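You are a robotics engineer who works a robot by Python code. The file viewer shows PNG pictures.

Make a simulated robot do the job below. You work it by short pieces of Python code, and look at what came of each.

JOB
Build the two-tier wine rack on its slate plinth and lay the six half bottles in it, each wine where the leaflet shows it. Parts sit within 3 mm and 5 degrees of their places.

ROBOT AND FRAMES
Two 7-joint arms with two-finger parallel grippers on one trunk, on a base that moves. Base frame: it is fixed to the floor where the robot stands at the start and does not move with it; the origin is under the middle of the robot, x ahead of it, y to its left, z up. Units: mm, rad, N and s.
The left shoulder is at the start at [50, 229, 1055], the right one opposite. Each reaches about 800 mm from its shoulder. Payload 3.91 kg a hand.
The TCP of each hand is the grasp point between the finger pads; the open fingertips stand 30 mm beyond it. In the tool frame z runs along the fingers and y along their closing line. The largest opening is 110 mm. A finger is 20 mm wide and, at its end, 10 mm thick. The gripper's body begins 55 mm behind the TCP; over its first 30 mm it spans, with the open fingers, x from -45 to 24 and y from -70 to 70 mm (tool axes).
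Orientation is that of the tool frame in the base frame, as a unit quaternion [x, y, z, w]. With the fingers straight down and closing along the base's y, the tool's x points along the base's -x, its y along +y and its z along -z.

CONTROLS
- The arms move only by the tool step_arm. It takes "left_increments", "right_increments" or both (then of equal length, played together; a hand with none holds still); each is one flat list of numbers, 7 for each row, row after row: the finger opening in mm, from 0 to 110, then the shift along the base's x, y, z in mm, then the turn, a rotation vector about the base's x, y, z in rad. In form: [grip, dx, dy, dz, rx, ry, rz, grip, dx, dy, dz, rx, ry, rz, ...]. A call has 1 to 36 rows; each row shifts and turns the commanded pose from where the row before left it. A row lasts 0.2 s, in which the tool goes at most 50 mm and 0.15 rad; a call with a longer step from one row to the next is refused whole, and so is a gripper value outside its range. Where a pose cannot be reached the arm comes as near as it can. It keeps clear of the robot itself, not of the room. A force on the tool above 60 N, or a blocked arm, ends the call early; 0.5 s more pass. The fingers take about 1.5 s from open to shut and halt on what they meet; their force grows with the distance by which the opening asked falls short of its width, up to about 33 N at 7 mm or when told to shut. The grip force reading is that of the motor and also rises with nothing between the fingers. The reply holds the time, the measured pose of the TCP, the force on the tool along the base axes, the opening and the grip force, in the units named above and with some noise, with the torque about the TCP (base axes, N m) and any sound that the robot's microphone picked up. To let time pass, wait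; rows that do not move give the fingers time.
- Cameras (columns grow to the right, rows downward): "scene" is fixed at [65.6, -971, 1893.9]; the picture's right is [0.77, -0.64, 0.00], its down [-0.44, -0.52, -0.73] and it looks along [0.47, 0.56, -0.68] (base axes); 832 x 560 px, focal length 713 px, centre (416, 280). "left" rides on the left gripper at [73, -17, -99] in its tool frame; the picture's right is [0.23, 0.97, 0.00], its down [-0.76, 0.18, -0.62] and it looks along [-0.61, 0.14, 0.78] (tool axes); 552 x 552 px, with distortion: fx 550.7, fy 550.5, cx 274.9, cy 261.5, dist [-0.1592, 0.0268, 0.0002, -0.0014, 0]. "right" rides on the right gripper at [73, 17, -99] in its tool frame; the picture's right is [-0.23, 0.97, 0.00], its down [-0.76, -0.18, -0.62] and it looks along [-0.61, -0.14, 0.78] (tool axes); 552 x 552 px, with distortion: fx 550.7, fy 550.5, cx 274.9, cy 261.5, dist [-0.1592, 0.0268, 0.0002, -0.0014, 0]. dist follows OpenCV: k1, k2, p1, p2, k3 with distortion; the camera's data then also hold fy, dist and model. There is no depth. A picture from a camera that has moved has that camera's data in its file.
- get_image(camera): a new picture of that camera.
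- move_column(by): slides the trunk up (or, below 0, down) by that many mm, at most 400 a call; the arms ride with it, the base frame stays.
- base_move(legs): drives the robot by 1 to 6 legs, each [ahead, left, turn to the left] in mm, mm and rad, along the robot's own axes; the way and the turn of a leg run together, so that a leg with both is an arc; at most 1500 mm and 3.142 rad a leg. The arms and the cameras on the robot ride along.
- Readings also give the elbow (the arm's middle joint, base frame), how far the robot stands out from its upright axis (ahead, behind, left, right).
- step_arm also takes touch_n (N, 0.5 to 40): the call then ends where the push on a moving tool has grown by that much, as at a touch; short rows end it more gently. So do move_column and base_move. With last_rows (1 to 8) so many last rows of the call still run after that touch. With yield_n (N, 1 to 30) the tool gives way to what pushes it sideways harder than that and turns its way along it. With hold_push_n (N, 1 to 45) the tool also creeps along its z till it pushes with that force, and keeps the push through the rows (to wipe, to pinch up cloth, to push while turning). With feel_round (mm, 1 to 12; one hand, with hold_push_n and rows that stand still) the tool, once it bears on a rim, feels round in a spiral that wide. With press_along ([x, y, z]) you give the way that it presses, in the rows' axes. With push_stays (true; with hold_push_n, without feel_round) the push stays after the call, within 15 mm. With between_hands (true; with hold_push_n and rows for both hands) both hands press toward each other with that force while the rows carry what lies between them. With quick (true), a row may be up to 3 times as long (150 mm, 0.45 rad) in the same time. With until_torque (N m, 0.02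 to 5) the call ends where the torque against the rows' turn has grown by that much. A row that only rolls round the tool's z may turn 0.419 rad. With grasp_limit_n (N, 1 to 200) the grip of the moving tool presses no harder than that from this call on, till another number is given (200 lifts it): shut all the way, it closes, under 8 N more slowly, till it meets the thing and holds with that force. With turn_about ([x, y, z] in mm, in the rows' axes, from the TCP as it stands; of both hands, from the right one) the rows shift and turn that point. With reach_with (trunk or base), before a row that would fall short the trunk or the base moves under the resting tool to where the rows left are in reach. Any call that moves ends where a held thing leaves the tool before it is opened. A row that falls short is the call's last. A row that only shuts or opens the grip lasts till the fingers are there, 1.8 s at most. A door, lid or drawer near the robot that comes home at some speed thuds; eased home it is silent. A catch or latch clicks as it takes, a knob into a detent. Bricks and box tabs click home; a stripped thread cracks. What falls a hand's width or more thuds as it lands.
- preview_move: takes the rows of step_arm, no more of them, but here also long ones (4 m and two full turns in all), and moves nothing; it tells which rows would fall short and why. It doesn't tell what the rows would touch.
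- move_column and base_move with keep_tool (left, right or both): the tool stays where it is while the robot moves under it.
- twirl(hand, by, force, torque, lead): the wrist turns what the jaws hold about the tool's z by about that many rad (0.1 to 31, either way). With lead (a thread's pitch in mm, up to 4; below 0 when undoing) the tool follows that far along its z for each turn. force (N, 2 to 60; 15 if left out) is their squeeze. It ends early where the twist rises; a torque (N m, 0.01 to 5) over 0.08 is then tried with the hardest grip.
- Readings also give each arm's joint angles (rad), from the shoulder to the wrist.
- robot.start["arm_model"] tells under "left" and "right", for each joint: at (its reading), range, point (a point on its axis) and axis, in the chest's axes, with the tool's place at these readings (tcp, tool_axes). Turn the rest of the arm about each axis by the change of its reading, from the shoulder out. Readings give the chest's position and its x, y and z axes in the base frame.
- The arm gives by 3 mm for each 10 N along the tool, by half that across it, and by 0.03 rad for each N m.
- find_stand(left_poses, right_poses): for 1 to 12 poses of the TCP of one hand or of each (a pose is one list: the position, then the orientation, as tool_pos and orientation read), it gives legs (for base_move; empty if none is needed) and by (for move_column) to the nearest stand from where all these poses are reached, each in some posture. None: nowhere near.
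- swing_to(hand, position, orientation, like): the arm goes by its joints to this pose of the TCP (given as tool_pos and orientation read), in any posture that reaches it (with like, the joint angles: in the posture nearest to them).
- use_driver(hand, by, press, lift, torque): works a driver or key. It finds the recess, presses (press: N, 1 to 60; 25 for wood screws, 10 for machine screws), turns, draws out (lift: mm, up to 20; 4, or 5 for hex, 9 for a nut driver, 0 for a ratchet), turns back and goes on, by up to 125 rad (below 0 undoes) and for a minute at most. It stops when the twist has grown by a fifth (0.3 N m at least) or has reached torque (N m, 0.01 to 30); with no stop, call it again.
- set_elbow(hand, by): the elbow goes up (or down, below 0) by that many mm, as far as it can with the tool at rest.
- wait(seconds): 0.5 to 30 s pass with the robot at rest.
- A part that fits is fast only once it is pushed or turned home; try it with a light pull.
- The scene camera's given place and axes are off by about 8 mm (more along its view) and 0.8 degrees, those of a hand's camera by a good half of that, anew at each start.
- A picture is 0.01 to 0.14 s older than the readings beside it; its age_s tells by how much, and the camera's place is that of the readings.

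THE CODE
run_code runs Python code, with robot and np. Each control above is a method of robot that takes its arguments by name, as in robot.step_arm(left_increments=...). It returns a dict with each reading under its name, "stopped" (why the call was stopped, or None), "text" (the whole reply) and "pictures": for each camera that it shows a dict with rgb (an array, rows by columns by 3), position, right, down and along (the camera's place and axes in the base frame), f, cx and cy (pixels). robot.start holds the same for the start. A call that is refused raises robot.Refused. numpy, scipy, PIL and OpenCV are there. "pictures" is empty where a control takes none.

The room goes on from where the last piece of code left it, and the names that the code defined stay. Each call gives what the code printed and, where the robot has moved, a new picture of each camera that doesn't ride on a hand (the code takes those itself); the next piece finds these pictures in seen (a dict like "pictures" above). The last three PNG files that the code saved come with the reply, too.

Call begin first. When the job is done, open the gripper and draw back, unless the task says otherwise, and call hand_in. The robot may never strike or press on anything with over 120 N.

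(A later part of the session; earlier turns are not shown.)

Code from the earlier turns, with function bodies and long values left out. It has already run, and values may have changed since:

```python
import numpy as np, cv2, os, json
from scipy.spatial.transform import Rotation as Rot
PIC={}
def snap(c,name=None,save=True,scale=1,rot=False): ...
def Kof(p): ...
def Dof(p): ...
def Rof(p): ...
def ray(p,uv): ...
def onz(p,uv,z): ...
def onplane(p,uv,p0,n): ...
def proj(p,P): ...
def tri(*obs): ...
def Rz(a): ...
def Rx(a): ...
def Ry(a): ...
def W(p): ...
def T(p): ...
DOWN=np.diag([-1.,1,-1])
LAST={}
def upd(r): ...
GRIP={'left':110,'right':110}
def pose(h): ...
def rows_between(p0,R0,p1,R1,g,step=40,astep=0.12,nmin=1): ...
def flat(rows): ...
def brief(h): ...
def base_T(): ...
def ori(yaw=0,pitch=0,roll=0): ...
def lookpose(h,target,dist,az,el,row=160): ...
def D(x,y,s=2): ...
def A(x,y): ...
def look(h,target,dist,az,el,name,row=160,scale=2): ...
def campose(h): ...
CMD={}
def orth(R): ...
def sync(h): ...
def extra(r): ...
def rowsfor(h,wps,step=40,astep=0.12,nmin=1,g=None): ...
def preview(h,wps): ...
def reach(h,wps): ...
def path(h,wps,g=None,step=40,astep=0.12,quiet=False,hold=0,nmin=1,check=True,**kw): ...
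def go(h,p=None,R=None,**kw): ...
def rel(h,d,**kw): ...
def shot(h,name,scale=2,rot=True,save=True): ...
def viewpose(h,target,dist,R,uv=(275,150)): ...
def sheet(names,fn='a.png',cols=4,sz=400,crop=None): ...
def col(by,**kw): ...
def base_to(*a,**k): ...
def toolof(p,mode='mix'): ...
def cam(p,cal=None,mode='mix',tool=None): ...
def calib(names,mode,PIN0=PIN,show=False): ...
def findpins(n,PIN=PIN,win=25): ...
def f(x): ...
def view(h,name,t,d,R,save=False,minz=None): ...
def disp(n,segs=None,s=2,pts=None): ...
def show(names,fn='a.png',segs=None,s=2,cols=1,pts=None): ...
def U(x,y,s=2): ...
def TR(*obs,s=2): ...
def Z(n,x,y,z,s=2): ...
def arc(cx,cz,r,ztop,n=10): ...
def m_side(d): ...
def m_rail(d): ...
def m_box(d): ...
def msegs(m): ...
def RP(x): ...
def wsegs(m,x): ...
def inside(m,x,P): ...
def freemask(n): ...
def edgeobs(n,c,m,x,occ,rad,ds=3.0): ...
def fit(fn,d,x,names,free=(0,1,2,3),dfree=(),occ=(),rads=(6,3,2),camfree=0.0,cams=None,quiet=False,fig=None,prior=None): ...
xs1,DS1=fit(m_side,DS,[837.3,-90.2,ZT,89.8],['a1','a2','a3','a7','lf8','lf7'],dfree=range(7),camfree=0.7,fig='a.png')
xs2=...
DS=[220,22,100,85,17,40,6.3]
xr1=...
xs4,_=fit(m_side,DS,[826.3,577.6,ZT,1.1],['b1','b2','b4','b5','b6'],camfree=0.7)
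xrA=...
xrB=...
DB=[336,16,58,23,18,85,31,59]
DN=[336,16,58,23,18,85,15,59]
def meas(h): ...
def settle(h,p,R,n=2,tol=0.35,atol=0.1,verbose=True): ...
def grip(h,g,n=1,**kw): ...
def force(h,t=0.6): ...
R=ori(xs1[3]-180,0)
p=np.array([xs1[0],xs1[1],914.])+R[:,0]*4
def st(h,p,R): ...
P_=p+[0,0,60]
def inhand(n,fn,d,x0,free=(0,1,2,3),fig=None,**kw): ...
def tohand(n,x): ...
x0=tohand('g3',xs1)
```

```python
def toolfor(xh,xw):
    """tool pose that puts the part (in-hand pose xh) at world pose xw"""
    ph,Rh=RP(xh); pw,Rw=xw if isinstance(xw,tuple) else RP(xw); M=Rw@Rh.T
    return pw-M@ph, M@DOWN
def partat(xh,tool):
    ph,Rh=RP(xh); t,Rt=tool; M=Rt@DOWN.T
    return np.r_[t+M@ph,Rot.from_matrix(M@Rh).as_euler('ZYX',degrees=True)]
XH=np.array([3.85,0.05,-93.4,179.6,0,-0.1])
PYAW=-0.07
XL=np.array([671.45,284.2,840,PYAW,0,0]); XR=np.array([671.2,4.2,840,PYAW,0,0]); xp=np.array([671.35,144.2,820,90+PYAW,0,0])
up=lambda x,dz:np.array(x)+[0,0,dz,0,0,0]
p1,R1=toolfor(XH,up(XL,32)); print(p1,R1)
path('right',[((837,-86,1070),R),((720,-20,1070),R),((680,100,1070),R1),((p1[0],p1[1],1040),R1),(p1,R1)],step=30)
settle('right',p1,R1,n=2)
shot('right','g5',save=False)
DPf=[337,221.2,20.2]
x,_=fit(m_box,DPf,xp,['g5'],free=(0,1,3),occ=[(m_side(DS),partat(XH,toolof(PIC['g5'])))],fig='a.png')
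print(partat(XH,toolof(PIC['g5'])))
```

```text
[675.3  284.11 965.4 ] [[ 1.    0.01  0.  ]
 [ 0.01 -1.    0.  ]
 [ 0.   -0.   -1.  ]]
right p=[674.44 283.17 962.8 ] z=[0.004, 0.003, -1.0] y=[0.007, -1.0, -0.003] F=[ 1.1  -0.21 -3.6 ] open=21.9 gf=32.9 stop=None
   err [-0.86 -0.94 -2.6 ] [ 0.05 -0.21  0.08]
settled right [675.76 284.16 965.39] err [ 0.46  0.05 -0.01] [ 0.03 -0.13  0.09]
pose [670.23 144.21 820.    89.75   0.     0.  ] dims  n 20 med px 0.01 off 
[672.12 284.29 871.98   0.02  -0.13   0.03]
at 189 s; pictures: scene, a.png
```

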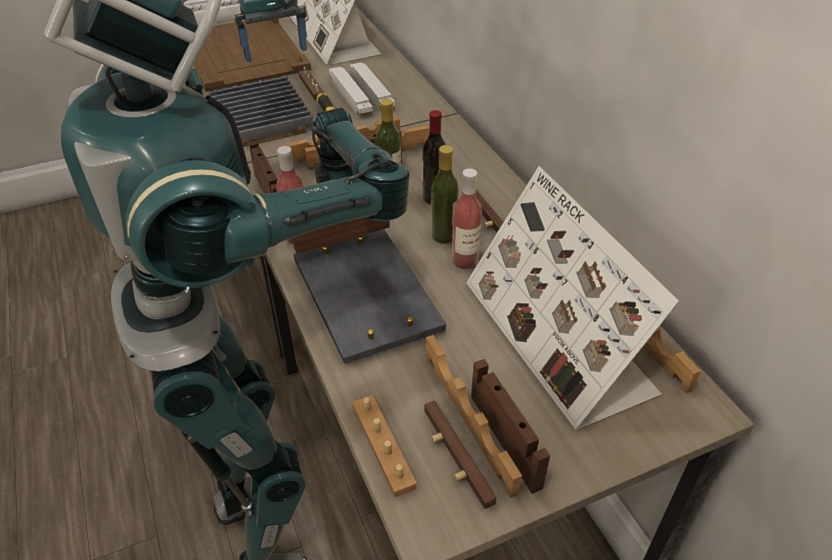

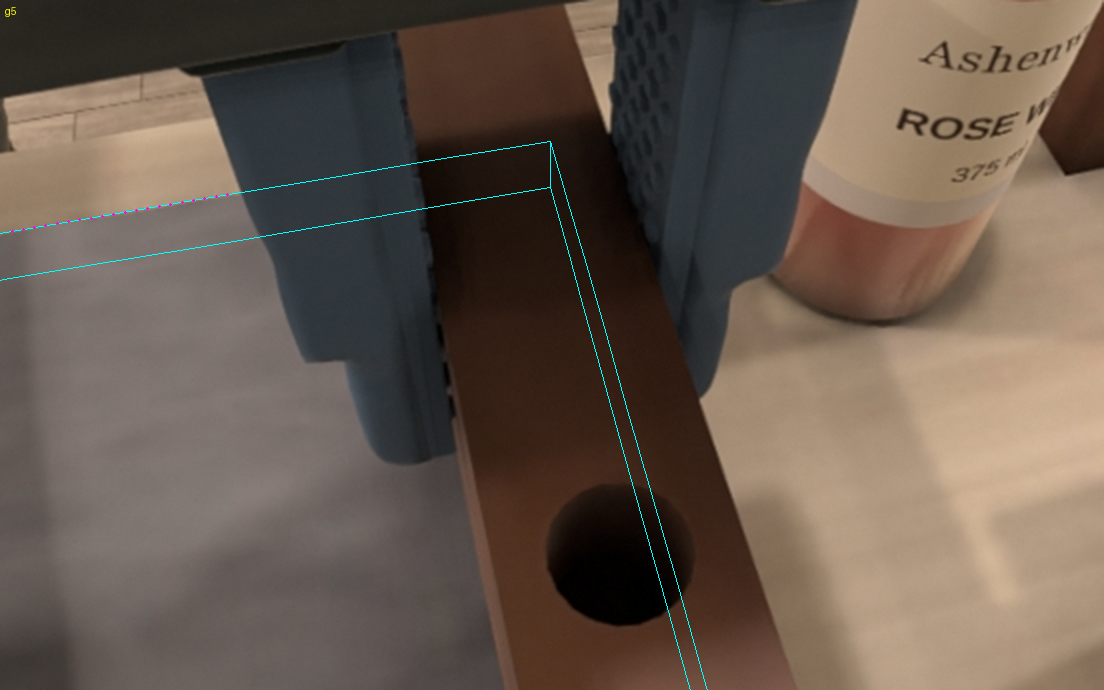

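```python
def lower(h,dz,touch=8,step=2,XH_=None,**kw):
    r=rel(h,[0,0,-dz],step=step,touch_n=touch,check=False,quiet=True,**kw)
    F,M=T(r[h+'_contact_force']),T(r[h+'_moment'])
    print('stop:',r['stopped'],'F',F,'M',M,'part',partat(XH if XH_ is None else XH_,meas(h)))
    return r
rel('right',[-0.9,0,-4],quiet=True)
r=lower('right',31)
print(force('right'))
```

```text
>> stopped in row 16 (right hand): the force on the tool changed by as much as was asked; the commanded pose now lies on the row's line, as far along as the tool got
stop: stopped in row 16 (right hand): the force on the tool changed by as much as was asked; the commanded pose now lies on the row's line, as far along as the tool got F [ 0.05 -0.19 -1.5 ] M [-0.11 -0.1   0.01] part [671.79 283.75 843.81   0.04   0.08   0.09]
(array([-0.12, -0.84, -2.22]), array([-0.08, -0.05, -0.03]))
at 193 s; pictures: scene
```

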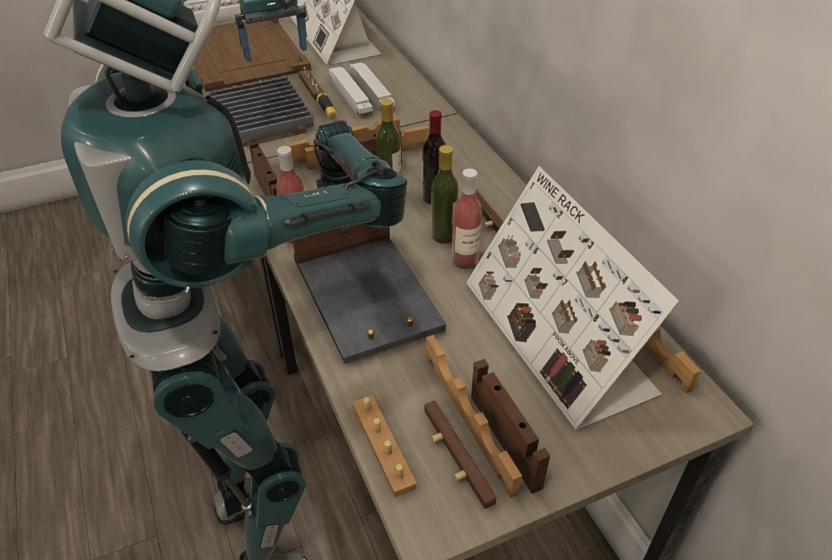

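```python
def press(h,n=8,dz=1.5,fmax=15,XH_=None):
    for i in range(n):
        r=rel(h,[0,0,-dz],quiet=True,check=False,hold=2)
        F=T(r[h+'_mean force']); print('cmd z',round(CMD[h][0][2],1),'F',F,'M',T(r[h+'_moment']),'part',partat(XH if XH_ is None else XH_,meas(h)))
        if F[2]>fmax or r['stopped']: break
press('right')
```

```text
cmd z 935.7 F [-1.61 -1.96  1.9 ] M [-0.18 -0.17 -0.09] part [671.1  283.53 843.78  -0.11   0.07  -0.14]
cmd z 934.2 F [-0.78 -1.36  4.05] M [-0.18 -0.09 -0.06] part [671.11 283.54 843.69  -0.11   0.07  -0.12]
cmd z 932.7 F [-1.71 -3.81  6.76] M [-0.18 -0.12 -0.07] part [671.07 283.58 843.78  -0.11   0.07  -0.15]
cmd z 931.2 F [-0.92 -2.66 10.89] M [-0.24 -0.06 -0.04] part [671.12 283.53 843.68  -0.11   0.07  -0.13]
RESYNC None [-0.44  0.53  7.39] [-0.19 -0.08 -0.14]
cmd z 937.1 F [-0.78 -2.38 12.66] M [-0.22 -0.05 -0.09] part [671.11 283.53 843.69  -0.11   0.07  -0.13]
cmd z 935.6 F [-1.31 -3.4  17.79] M [-0.24  0.01 -0.05] part [671.11 283.56 843.69  -0.11   0.07  -0.12]
at 198 s; pictures: scene
```

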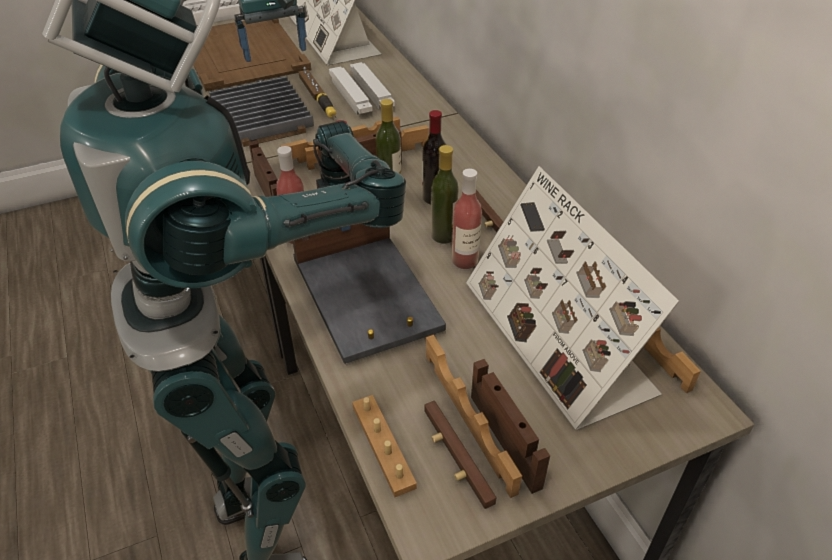

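```python
def path(h,wps,g=None,step=40,astep=0.12,quiet=False,hold=0,nmin=1,check=True,**kw):
    if check and not reach(h,wps): raise RuntimeError('unreachable')
    if g is not None: GRIP[h]=g
    rows,p,R=rowsfor(h,wps,step,astep,nmin); rows+=[[GRIP[h],0,0,0,0,0,0]]*hold
    for i in range(0,len(rows),36):
        r=upd(robot.step_arm(**{h+'_increments':flat(rows[i:i+36])},**kw))
        if not r['stopped']: extra(r)
        else: break
    q,Q=pose(h); e=q-p; ea=np.degrees(Rot.from_matrix(Q@R.T).as_rotvec())
    CMD[h]=(p,R)
    special=any(k in kw for k in ('yield_n','hold_push_n','feel_round'))
    if r['stopped'] or special or (check and (np.linalg.norm(e)>7 or np.linalg.norm(ea)>2.5)):
        sync(h)
        if not (special or 'touch_n' in kw):
            print('RESYNC',r['stopped'],e,ea); extra(r)
            if check: raise RuntimeError('move fell short')
    if not quiet: brief(h); print('   err',e,ea)
    return r
def lower(h,dz,touch=8,step=2,XH_=None,**kw):
    r=rel(h,[0,0,-dz],step=step,touch_n=touch,check=False,quiet=True,**kw)
    F,M=T(r[h+'_contact_force']),T(r[h+'_moment'])
    print('stop:',(r['stopped'] or 'none')[:70],'F',F,'M',M,'part',partat(XH if XH_ is None else XH_,meas(h)))
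    return r
rel('right',[0,0,8],check=False,step=3); print(force('right'))
grip('right',50); sync('right')
rel('right',[0,0,70],step=20)
shot('right','h1',save=False)
view('right','h2',(671,230,880),360,ori(-270+180,-35))
view('right','h3',(671,250,880),330,ori(-180,-10,-25))
show(['h2','h3'])
```

```text
right p=[675.36 283.95 937.1 ] z=[-0.0, 0.002, -1.0] y=[0.005, -1.0, -0.002] F=[ 0.16 -0.58 -1.1 ] open=21.9 gf=32.5 stop=None
   err [ 0.28  0.31 -6.48] [ 0.14 -0.05  0.  ]
(array([-0.74, -0.37, -0.35]), array([-0.09, -0.11, -0.06]))
right p=[674.95 285.39 935.9 ] z=[-0.0, 0.002, -1.0] y=[0.005, -1.0, -0.002] F=[-0.27  0.23  0.4 ] open=49.9 gf=0.1 stop=None
right p=[ 674.42  285.45 1006.4 ] z=[0.002, 0.002, -1.0] y=[0.005, -1.0, -0.002] F=[0.22 0.69 0.5 ] open=49.9 gf=0.0 stop=None
   err [-1.    1.15  0.02] [-0.06 -0.14  0.04]
h2 [ 691.29  173.08 1111.02] elbow [ 630.51 -229.44 1225.3 ]
h3 [ 713.09  151.96 1059.63] elbow [ 631.23 -224.25 1214.4 ]
at 207 s; pictures: scene, a.png
```

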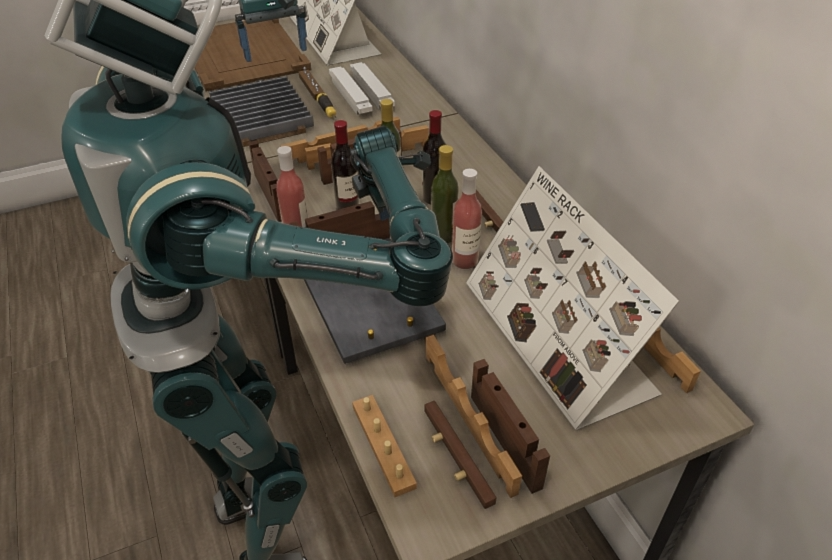

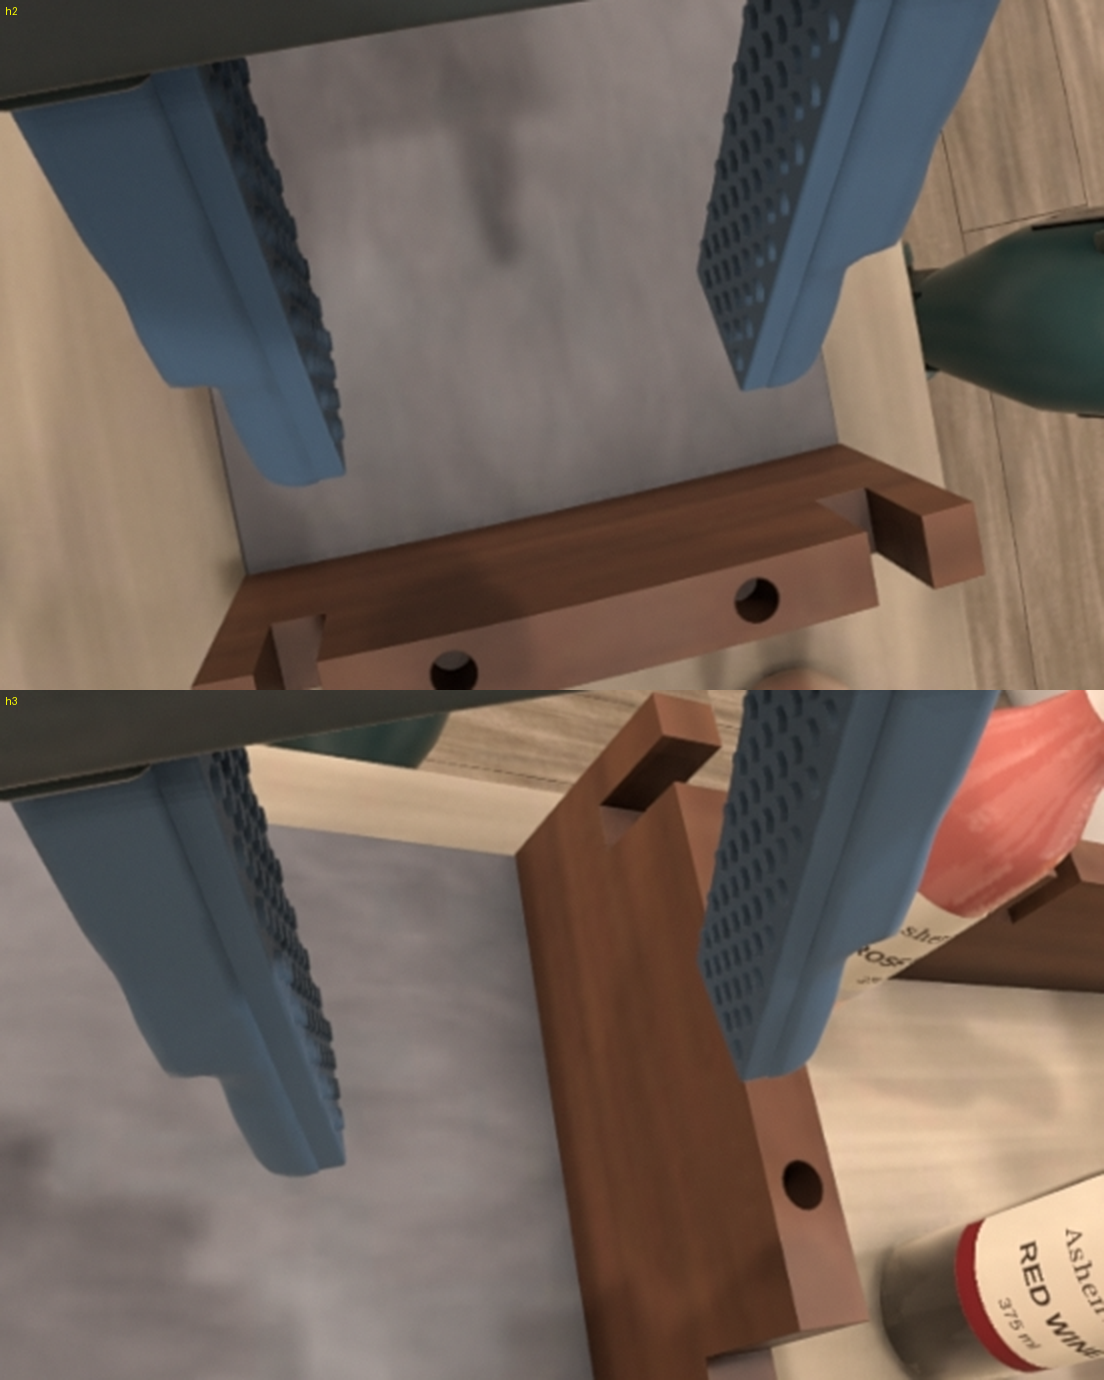

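```python
xL1,_=fit(m_side,DS,[671.4,284,843,0],['h1','h2','h3'],free=range(6),camfree=0.6)
xp2,DP2=fit(m_box,[335,219,23.5],xp,['cr0','cr1','cr4','cr8','cr11','cr14','cr10','cr12','cr13','cr5','cr3'],free=(0,1,3),dfree=range(3),camfree=0.5,rads=(3,2))
def pick_side(h,xs,yaw,opening=44,zg=914):
    R=ori(yaw,0); p=np.array([xs[0],xs[1],zg])+R[:,0]*4
    go(h,p+[0,0,60],R,g=opening,quiet=True); settle(h,p+[0,0,60],R,n=1)
    shot(h,'g1',save=False); x,_=fit(m_side,DS,xs,['g1'])
    assert np.abs(x[:3]-xs[:3]).max()<3
    r=rel(h,[0,0,-60],step=6,touch_n=8,quiet=True); assert not r['stopped']
    settle(h,p,R,n=1); grip(h,0); shot(h,'g3',save=False)
    rel(h,[0,0,30],step=10,quiet=True); print(force(h)); shot(h,'g4',save=False)
    x0=tohand('g3',xs); print(x0); x0[1]=0
    return inhand('g4',m_side,DS,x0,rads=(10,5,3),fig=None)
R=ori(xs2[3]-180,0)
path('right',[((700,50,1080),ori(-140,0)),((762,-299,1060),R)],quiet=True)
XH=pick_side('right',xs2,xs2[3]-180,opening=40,zg=915)
show('g4')
```

```text
pose [670.63 284.76 842.54   0.22   0.67   0.14] dims  n 841 med px 0.27 off [[0.2, -0.1, -0.2], [0.9, 1.0, -0.5], [-1.2, -0.9, 0.7]]
pose [671.39 143.72 820.    89.88   0.     0.  ] dims [334.23 218.6   24.47] n 1721 med px 0.19 off [[-0.2, -0.5, -0.2], [0.4, 0.0, 0.3], [0.7, -0.0, 0.5], [-0.3, -0.1, 0.2], [-0.6, -0.5, -0.6], [-0.3, 0.2, 0.2], [-0.0, 0.2, -0.0], [0.5, 0.3, 0.7], [-0.0, -0.2, -0.0], [-0.6, 0.2, 0.2], [0.5, 0.3, 0.3]]
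settled right [ 761.95 -298.44  975.48] err [-0.03  0.83  0.48] [ 0.17 -0.25  0.06]
pose [ 762.38 -298.6   825.57   89.84    0.      0.  ] dims  n 194 med px 0.3 off 
Traceback (most recent call last):
  File "code36", line 16, in <module>
    XH=pick_side('right',xs2,xs2[3]-180,opening=40,zg=915)
  File "code36", line 8, in pick_side
    assert np.abs(x[:3]-xs[:3]).max()<3
           ^^^^^^^^^^^^^^^^^^^^^^^^^^^^
AssertionError
at 212 s; pictures: scene
```

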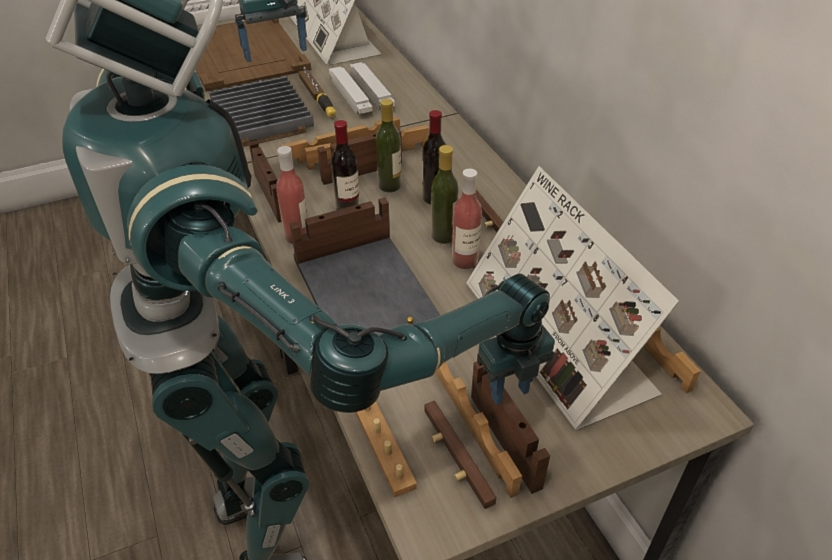

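```python
x,_=fit(m_side,DS,xs2,['g1'],free=(0,1,3))
show('g1',segs=wsegs(m_side(DS),xs2))
print(pose('right')[0],campose('right')[0],CMD['right'][0])
```

```text
pose [ 761.53 -303.03  819.77   90.3     0.      0.  ] dims  n 190 med px 0.29 off 
[ 761.2  -298.24  975.6 ] [ 762.7  -298.63  975.37] [ 762.   -298.31  974.48]
at 212 s; pictures: a.png
```

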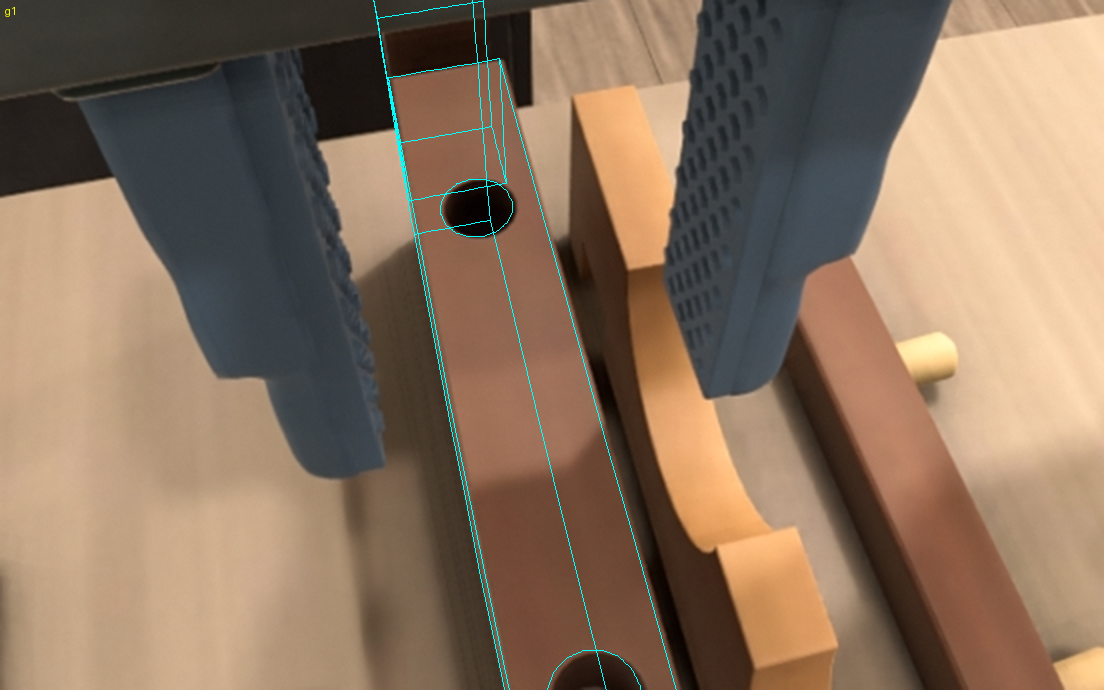

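```python
def pick_side(h,xs,yaw,opening=44,zg=914):
    R=ori(yaw,0); p=np.array([xs[0],xs[1],zg])+R[:,0]*4
    go(h,p+[0,0,60],R,g=opening,quiet=True); settle(h,p+[0,0,60],R,n=1)
    shot(h,'g1',save=False); x,_=fit(m_side,DS,xs,['g1'],free=(0,1,3))
    assert np.abs(x[:3]-xs[:3]).max()<3
    r=rel(h,[0,0,-60],step=6,touch_n=8,quiet=True); assert not r['stopped']
    settle(h,p,R,n=1); grip(h,0); shot(h,'g3',save=False)
    rel(h,[0,0,30],step=10,quiet=True); print(force(h)); shot(h,'g4',save=False)
    x0=tohand('g3',xs); print(x0); x0[1]=0
    return inhand('g4',m_side,DS,x0,rads=(10,5,3),fig='a.png')
XH=pick_side('right',xs2,xs2[3]-180,opening=40,zg=915)
```

```text
settled right [ 761.99 -299.1   975.52] err [0.   0.17 0.52] [-0.01 -0.14 -0.25]
pose [ 763.03 -303.31  819.77   90.28    0.      0.  ] dims  n 200 med px 0.29 off 
settled right [ 761.04 -299.31  915.14] err [-0.95 -0.04  0.14] [-0.07 -0.12 -0.22]
right p=[ 761.98 -299.17  914.2 ] z=[0.0, 0.0, -1.0] y=[1.0, 0.0, 0.0] F=[ 1.04 -0.75  0.4 ] open=21.9 gf=32.5 stop=None
(array([ 0.11, -0.31, -2.83]), array([0.02, 0.01, 0.01]))
[   3.51   -0.03  -94.07 -179.85   -0.07   -0.01]
pose [   2.22   -0.11  -91.47 -180.33   -0.07   -0.01] dims  n 67 med px 0.36 off
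at 219 s; pictures: scene
```

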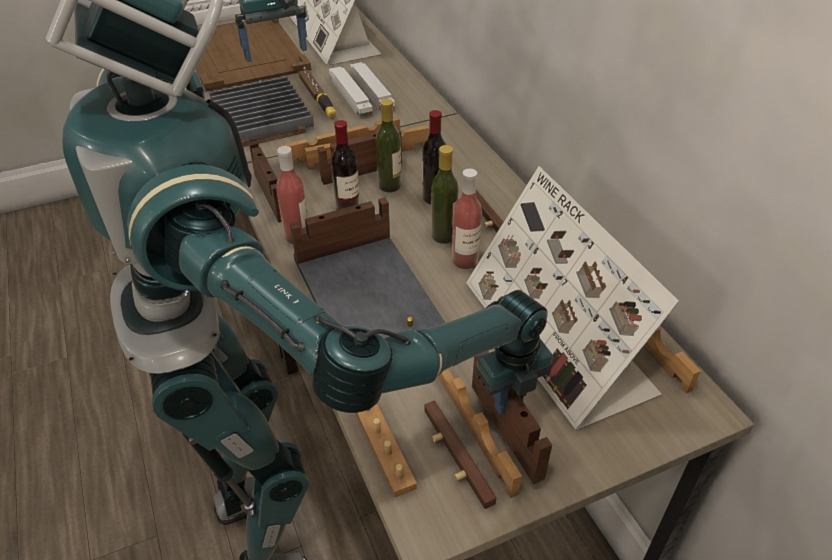

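```python
XH=inhand('g4',m_side,DS,[3.5,0,-94.3,179.7,0,0],free=(0,1,3),rads=(6,3))
ZP=843.7; XR[2]=XL[2]=ZP
p1,R1=toolfor(XH,up(XR,26))
path('right',[((762,-299,1050),R),((700,-120,1050),ori(-130,0)),((p1[0],p1[1],1040),R1),(p1,R1)],step=30,quiet=True)
settle('right',p1,R1,n=2)
r=lower('right',30)
```

```text
pose [  3.36  -0.13 -94.3  180.07   0.     0.  ] dims  n 60 med px 0.44 off 
settled right [674.79   3.41 963.4 ] err [ 0.23 -0.64 -0.6 ] [-0.29  0.16 -0.03]
stop: stopped in row 9 (right hand): the force on the tool changed by as muc F [ 0.45 -0.5  -2.  ] M [-0.02  0.02 -0.02] part [671.3    4.35 857.52  -0.04  -0.08   0.09]
at 228 s; pictures: scene
```

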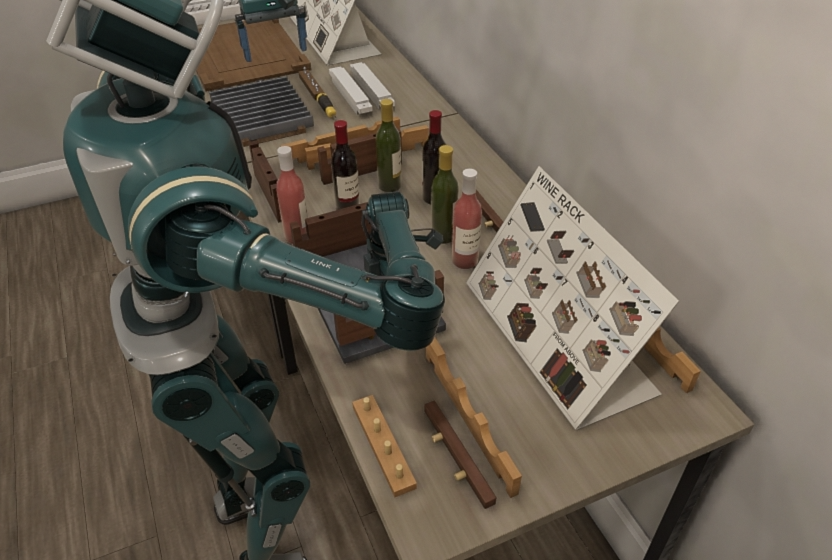

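```python
press('right',n=14,dz=1.5,fmax=12)
```

```text
cmd z 950.3 F [-0.84 -0.37  2.37] M [-0.02  0.02  0.04] part [671.2    4.32 857.32  -0.01  -0.07   0.06]
cmd z 948.8 F [-0.15 -0.07 -2.65] M [-0.01 -0.   -0.03] part [671.62   4.72 854.53  -0.1    0.05   0.12]
cmd z 947.3 F [ 0.08 -0.32 -2.94] M [ 0.01 -0.01  0.03] part [671.01   4.31 852.95  -0.12   0.07   0.11]
cmd z 945.8 F [-0.22  0.09 -2.59] M [-0.03 -0.01 -0.02] part [671.38   3.61 851.31  -0.11   0.04   0.12]
cmd z 944.3 F [-0.08 -0.12 -2.92] M [-0.01  0.02  0.  ] part [670.52   4.02 850.39  -0.11   0.1    0.11]
cmd z 942.8 F [-0.27 -0.13 -2.78] M [-0.02 -0.01  0.  ] part [671.06   4.13 848.81  -0.13   0.07   0.15]
cmd z 941.3 F [-0.02 -0.13 -2.89] M [-0.02  0.04 -0.03] part [670.81   4.57 847.23  -0.11   0.09   0.15]
cmd z 939.8 F [-0.4  -0.28 -2.84] M [ 0.    0.   -0.03] part [670.68   4.34 845.55  -0.09  -0.07   0.14]
cmd z 938.3 F [ 0.05 -0.72 -2.69] M [ 0.02  0.01 -0.04] part [670.47   3.45 844.89  -0.07  -0.02   0.08]
cmd z 936.8 F [-0.44  0.36 -2.51] M [-0.   -0.02 -0.04] part [670.74   3.54 843.02  -0.08  -0.05   0.14]
cmd z 935.3 F [-0.26  0.01 -0.14] M [-0.01 -0.01 -0.02] part [670.82   3.57 843.02  -0.08  -0.05   0.13]
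cmd z 933.8 F [-0.3  -0.    5.14] M [-0.1   0.07  0.  ] part [670.8    3.99 842.    -0.12  -0.02   0.05]
cmd z 932.3 F [-1.3  -1.3   6.55] M [-0.17  0.11 -0.04] part [670.78   3.99 842.    -0.12  -0.02   0.03]
cmd z 930.8 F [-1.72 -1.04 11.91] M [-0.13  0.14 -0.02] part [670.77   4.02 842.05  -0.12  -0.02   0.03]
at 238 s; pictures: scene
```

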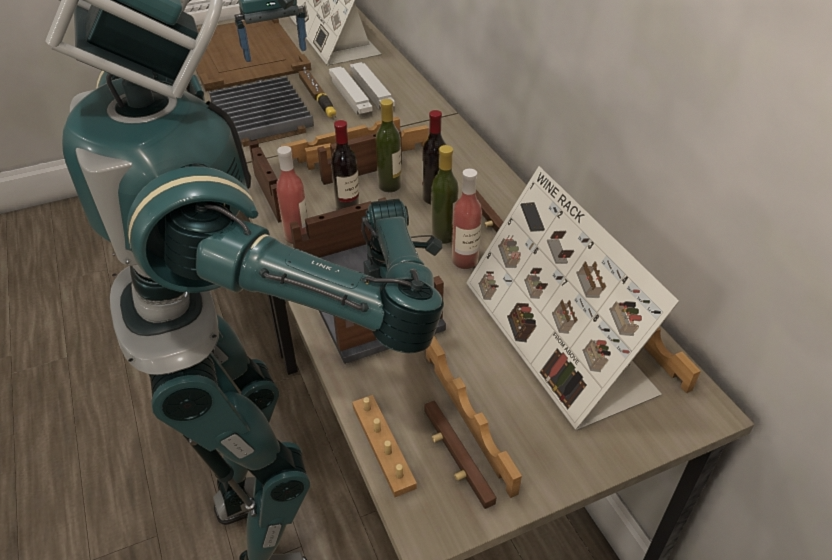

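```python
rel('right',[0,0,4.5],check=False,step=3,quiet=True); print(force('right'))
grip('right',50); sync('right')
rel('right',[0,0,70],step=20,quiet=True); GRIP['right']=110
view('right','h4',(671,144,900),450,ori(-170,-20))
view('right','h5',(671,20,900),330,ori(-80,-20))
view('right','h6',(671,270,900),370,ori(-80,-25))
ZP=842.5
xL1,_=fit(m_side,DS,[671.2,284.2,ZP,0],['h1','h2','h3','h4','h6'],free=(0,1,2,3),camfree=0.6)
xR1,_=fit(m_side,DS,[671.2,4.2,ZP,0],['h4','h5'],free=(0,1,2,3),camfree=0.6)
def pick_rail(h,xs,d,yaw,opening=36,zg=857,fig='a.png'):
    R=ori(yaw,0); p=np.array([xs[0],xs[1],zg])
    go(h,p+[0,0,70],R,g=opening,quiet=True); settle(h,p+[0,0,70],R,n=1)
    shot(h,'g1',save=False); x,_=fit(m_rail,d,xs,['g1'],free=(0,1,3))
    assert np.abs(x[:3]-xs[:3]).max()<3
    r=rel(h,[0,0,-70],step=6,touch_n=8,quiet=True); assert not r['stopped']
    settle(h,p,R,n=1); grip(h,0); shot(h,'g3',save=False)
    rel(h,[0,0,20],step=10,quiet=True); print(force(h)); shot(h,'g4',save=False)
    x0=tohand('g3',xs); print(x0); x0[1]=0
    x=inhand('g4',m_rail,d,x0,free=(0,1,3),rads=(10,5,3))
    show('g4',fig,segs=wsegs(m_rail(d),partat(x,toolof(PIC['g4'])))); return x
R=ori(xr1[3]-180,0)
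path('right',[((700,0,1100),R),((722,-237,1050),R)],quiet=True)
XH=pick_rail('right',xr1,DB,xr1[3]-180)
```

```text
(array([-0.37, -0.23,  2.25]), array([-0.09,  0.  ,  0.02]))
right p=[673.17   2.76 936.9 ] z=[0.002, 0.002, -1.0] y=[-0.003, -1.0, -0.002] F=[-0.16 -1.29  0.  ] open=49.8 gf=0.0 stop=None
h4 [ 690.62  117.39 1226.84] elbow [ 639.78 -185.91 1339.1 ]
h5 [ 687.66   24.48 1108.22] elbow [ 575.89 -301.2  1223.5 ]
h6 [ 694.73  258.24 1147.33] elbow [ 671.22 -101.56 1247.7 ]
pose [671.38 284.47 842.83   0.15   0.     0.  ] dims  n 1502 med px 0.17 off [[-0.1, -0.2, -0.4], [0.9, 0.9, -0.4], [-1.4, -1.1, 1.5], [0.3, -0.5, 0.1], [0.2, 0.8, -0.8]]
pose [670.84   4.49 842.72  -0.17   0.     0.  ] dims  n 780 med px 0.09 off [[0.2, -0.1, 0.3], [-0.2, 0.1, -0.3]]
settled right [ 721.58 -236.6   926.19] err [-1.32  0.53 -0.81] [0.09 0.02 0.01]
pose [ 721.9  -237.31  820.     89.87    0.      0.  ] dims  n 153 med px 0.19 off 
settled right [ 722.07 -236.58  856.4 ] err [-0.82  0.54 -0.6 ] [ 0.07 -0.05 -0.06]
right p=[ 720.49 -236.56  856.1 ] z=[-0.0, 0.003, -1.0] y=[1.0, -0.003, -0.0] F=[-0.01  0.41 -0.8 ] open=15.8 gf=33.0 stop=None
(array([ 0.28, -0.1 , -1.82]), array([0.03, 0.01, 0.02]))
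[   0.64    0.79  -36.39 -179.94    0.07    0.05]
pose [   0.51   -0.1   -36.39 -179.93    0.07    0.05] dims  n 61 med px 0.24 off
at 259 s; pictures: scene, a.png
```

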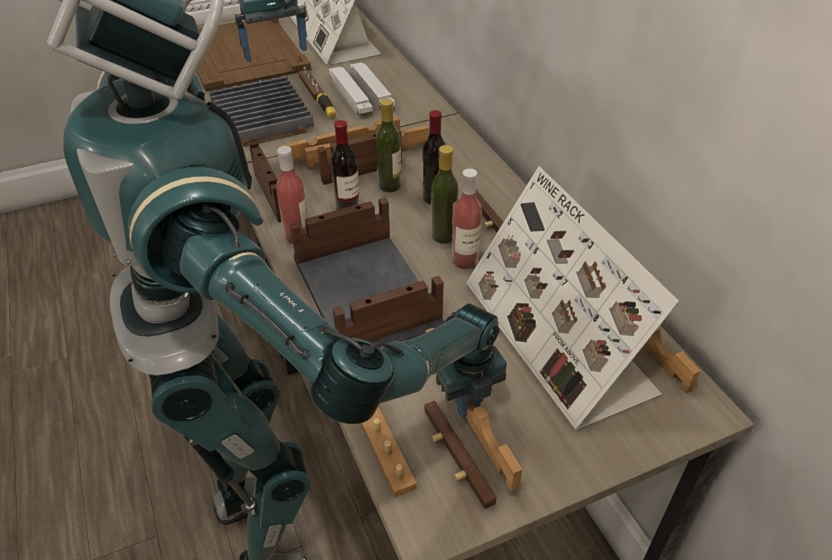

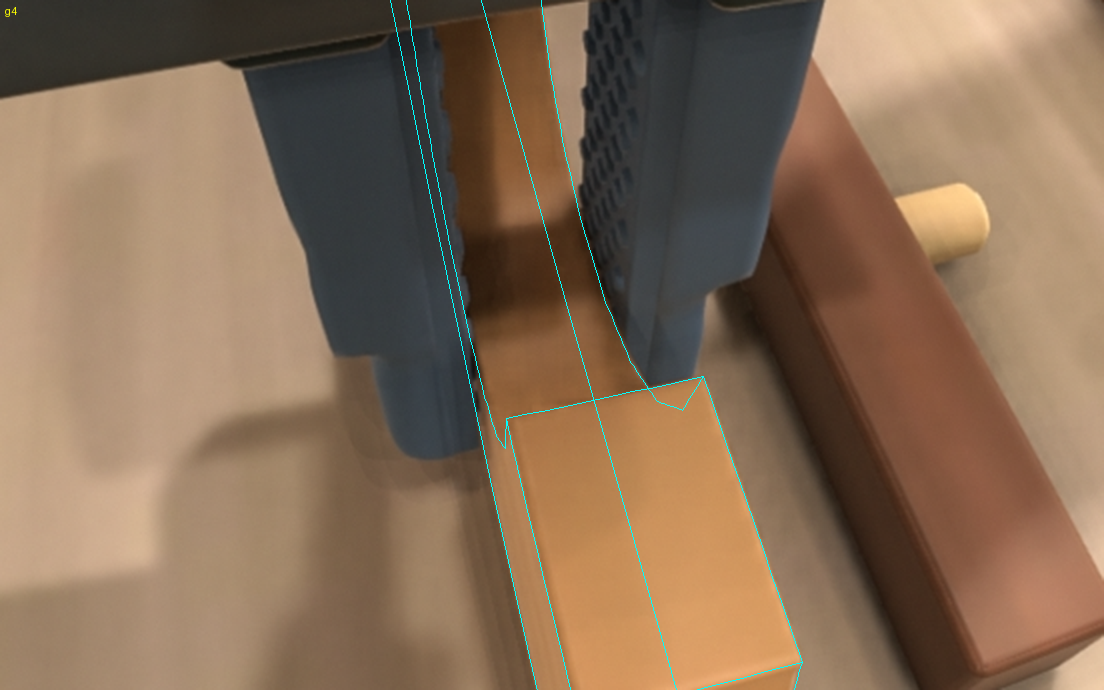

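```python
ZP=842.7; RC=np.array([671.2,144.35]); RY=-0.09
def rack(du,dv,z,yaw=0): 
    q=RC+Rz(np.radians(RY))[:2,:2]@[du,dv]; return np.array([q[0],q[1],z,RY+yaw,0,0.])
XB=rack(85,0,ZP+42,90)
p1,R1=toolfor(XH,up(XB,63))
path('right',[((722,-237,1020),R),((p1[0],p1[1],1020),R1),(p1,R1)],step=30,quiet=True)
settle('right',p1,R1,n=3)
print('target',XB)
r=lower('right',66,touch=4)
```

```text
settled right [756.36 144.35 984.28] err [ 0.09 -0.33  0.18] [-0.19 -0.23 -0.4 ]
target [756.2  144.22 884.7   89.91   0.     0.  ]
stop: stopped in row 33 (right hand): the force on the tool changed by as mu F [ 0.94 -0.77 -0.2 ] M [0.11 0.02 0.09] part [755.59 145.08 884.67  89.85   0.01  -0.17]
at 272 s; pictures: scene
```

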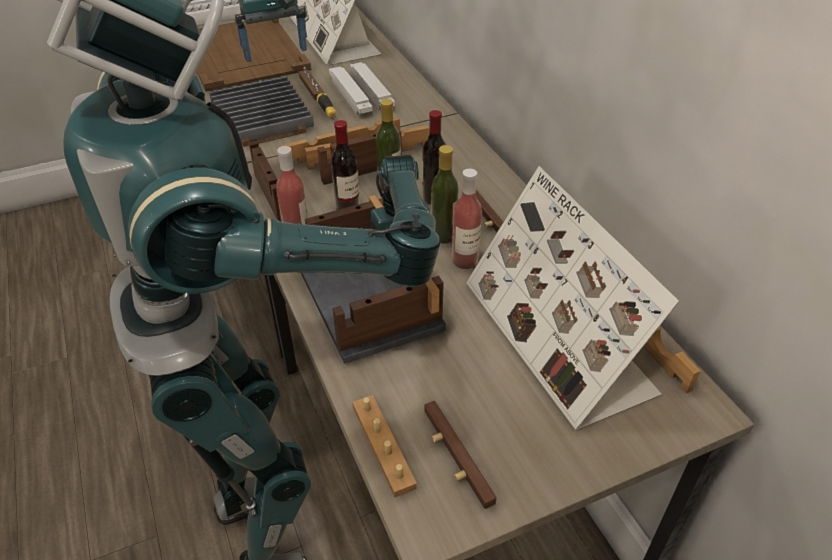

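```python
press('right',n=5,dz=1.5,fmax=8)
def release(h,g,lift=70):
    for i in range(8):
        F=T(LAST.get(h+'_mean force',LAST[h+'_contact_force']))
        if F[2]<2.5: break
        rel(h,[0,0,max(1.0,(F[2]-1)*0.3)],check=False,quiet=True,hold=2)
    grip(h,g); sync(h); r=rel(h,[0,0,lift],step=10,quiet=True,touch_n=6); print('lifted',r['stopped'])
release('right',40)
GRIP['right']=110
go('right',(700,100,1130),ori(-90,0),quiet=True)
go('right',(620,-250,1200),ori(-90,0),quiet=True)
base_to(310,380,0)
R=ori(xrB[3],0)
go('left',(817,698,1150),R,quiet=True)
go('left',(817,698,1000),R,quiet=True)
print(T(LAST['left_elbow']))
XH=pick_rail('left',xrB,DN,xrB[3],zg=868)
```

```text
cmd z 919.6 F [-0.24 -0.63  2.81] M [0.11 0.01 0.11] part [755.64 145.1  884.67  89.85   0.01  -0.17]
cmd z 918.1 F [-0.29 -1.64  4.34] M [0.11 0.03 0.05] part [755.64 145.1  884.67  89.85   0.01  -0.17]
cmd z 916.6 F [-0.61 -2.34  8.81] M [0.04 0.07 0.09] part [755.64 145.1  884.67  89.85   0.01  -0.17]
right p=[755.32 145.83 920.9 ] z=[0.004, 0.002, -1.0] y=[1.0, -0.004, 0.004] F=[-0.11  0.39  0.3 ] open=39.9 gf=0.1 stop=None
lifted None
base [310.92 375.75  -0.01] None [394.0, 295.0, 595.0, 599.0]
[ 563.38  841.24 1254.5 ]
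settled left [815.67 697.22 938.12] err [-1.08 -0.59  0.12] [-0.11 -0.08 -0.12]
pose [816.61 696.56 820.     1.42   0.     0.  ] dims  n 163 med px 0.22 off 
Traceback (most recent call last):
  File "code43", line 18, in <module>
    XH=pick_rail('left',xrB,DN,xrB[3],zg=868)
  File "code41", line 16, in pick_rail
    r=rel(h,[0,0,-70],step=6,touch_n=8,quiet=True); assert not r['stopped']
                                                           ^^^^^^^^^^^^^^^^
AssertionError
at 295 s; pictures: scene
```

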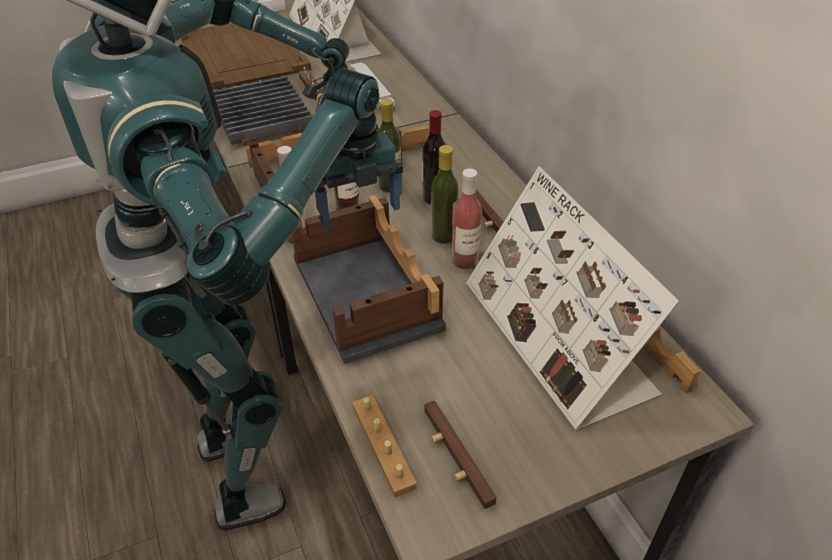

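```python
print(LAST['text'][-900:]); brief('left'); shot('left','g2',save=False); show(['g1','g2'],segs=wsegs(m_rail(DN),xrB))
```

```text
int angles: [1.45, 0.864, -1.876, 1.419, -1.592, 1.166, -2.55]
left_elbow: [777.0, 643.0, 1213.2]
right_tool_pos: [587.2, -189.7, 1199.9]
right_orientation: [0.797, 0.604, -0.001, -0.002]
right_contact_force: [0.0, -0.1, -0.6]
right_moment: [-0.01, -0.02, 0.0]
right_opening: 109.8
right_finger_force: 0.1
right_joint angles: [1.681, 1.541, -1.176, 2.086, -1.297, 2.005, -0.965]
right_elbow: [324.8, -257.1, 1258.7]
left joints allow a turn about the tool's z of: [0.349, -5.411]
trunk travel left (down, up): [-468.0, 35.0]
robot x, y, heading: [401.1, 277.8, -0.283]
stands out: [553.0, 295.0, 520.0, 600.0]
chest position: [399.5, 280.3, 1248.0]
chest axes: [[0.9619, -0.2735, 0.0004], [0.2735, 0.9619, 0.0002], [-0.0004, -0.0001, 1.0]]
stopped in row 7 (left hand): the force on the tool changed by as much as was asked; the commanded pose now lies on the row's line, as far along as the tool got
left p=[815.87 697.6  908.1 ] z=[0.0, 0.0, -1.0] y=[-0.019, 1.0, 0.0] F=[-0.04  0.51 -0.6 ] open=36.0 gf=0.1 stop=stopped in row 7 (left hand): the force on the tool changed by as much as was asked; the commanded pose now lies on the row's line, as far along as the tool got
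at 295 s; pictures: a.png
```

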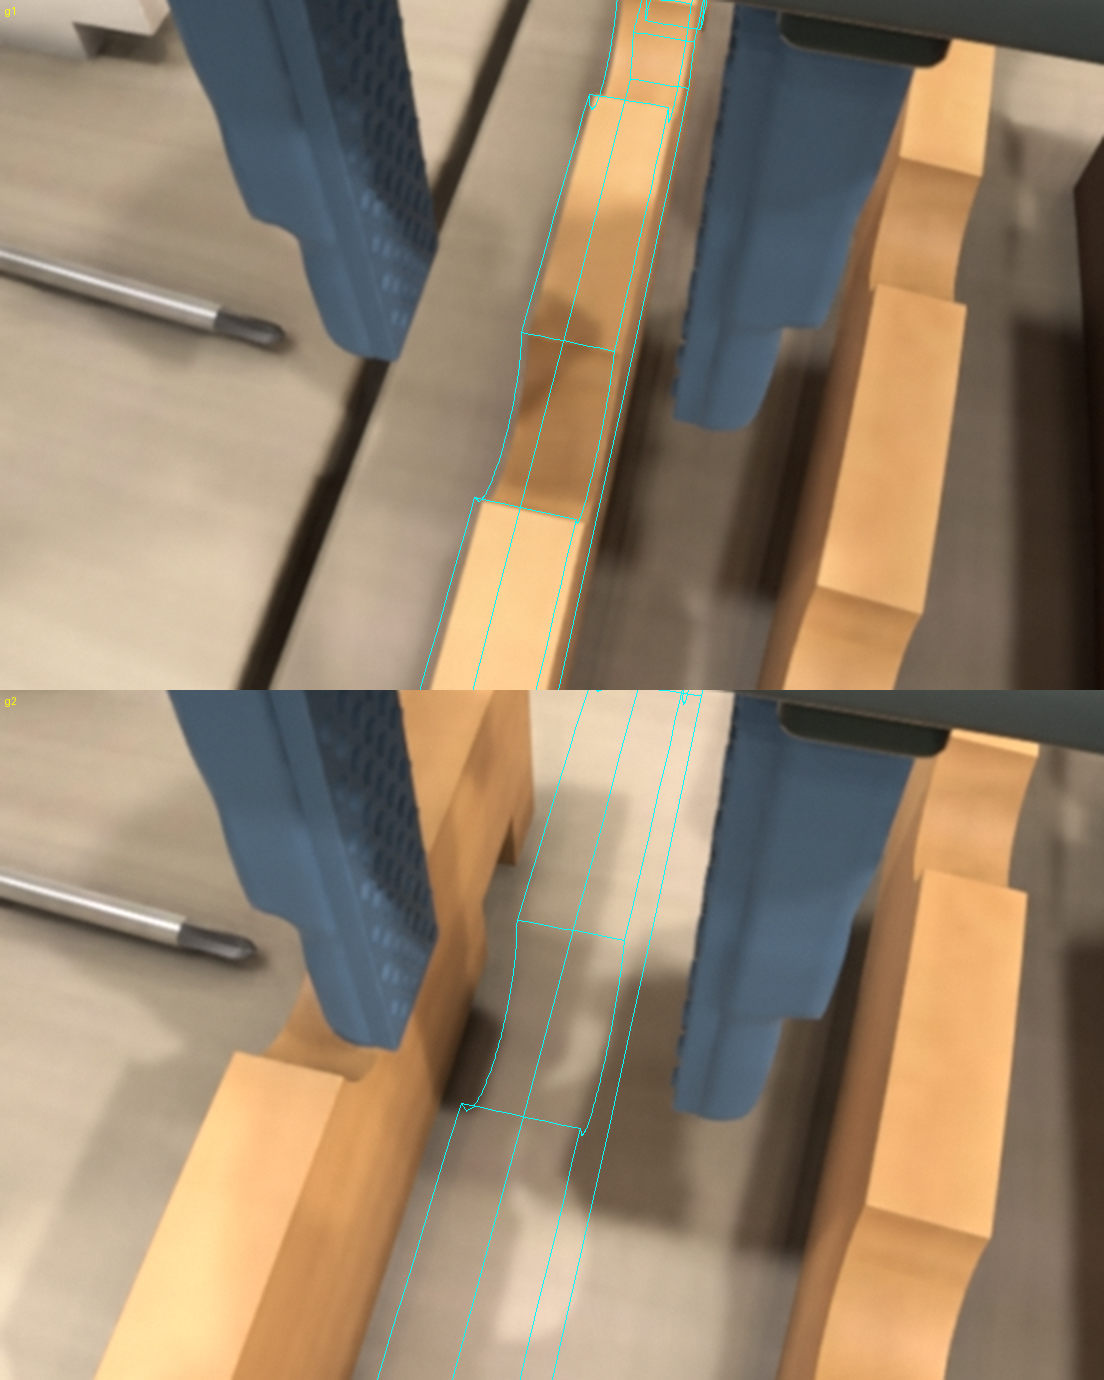

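```python
rel('left',[0,0,100],step=20,quiet=True); GRIP['left']=110
view('left','b7',(817,690,860),400,ori(0,-12))
view('left','b8',(817,690,860),430,ori(80,-25))
show(['b7','b8'],segs=np.r_[wsegs(m_rail(DN),xrB),wsegs(m_rail(DN),xrA),wsegs(m_side(DS),xs4)])
```

```text
b7 [ 768.06  665.98 1133.17] elbow [ 562.12  836.1  1299.8 ]
b8 [ 845.94  698.07 1167.01] elbow [ 566.27  833.53 1302.  ]
at 301 s; pictures: scene, a.png
```

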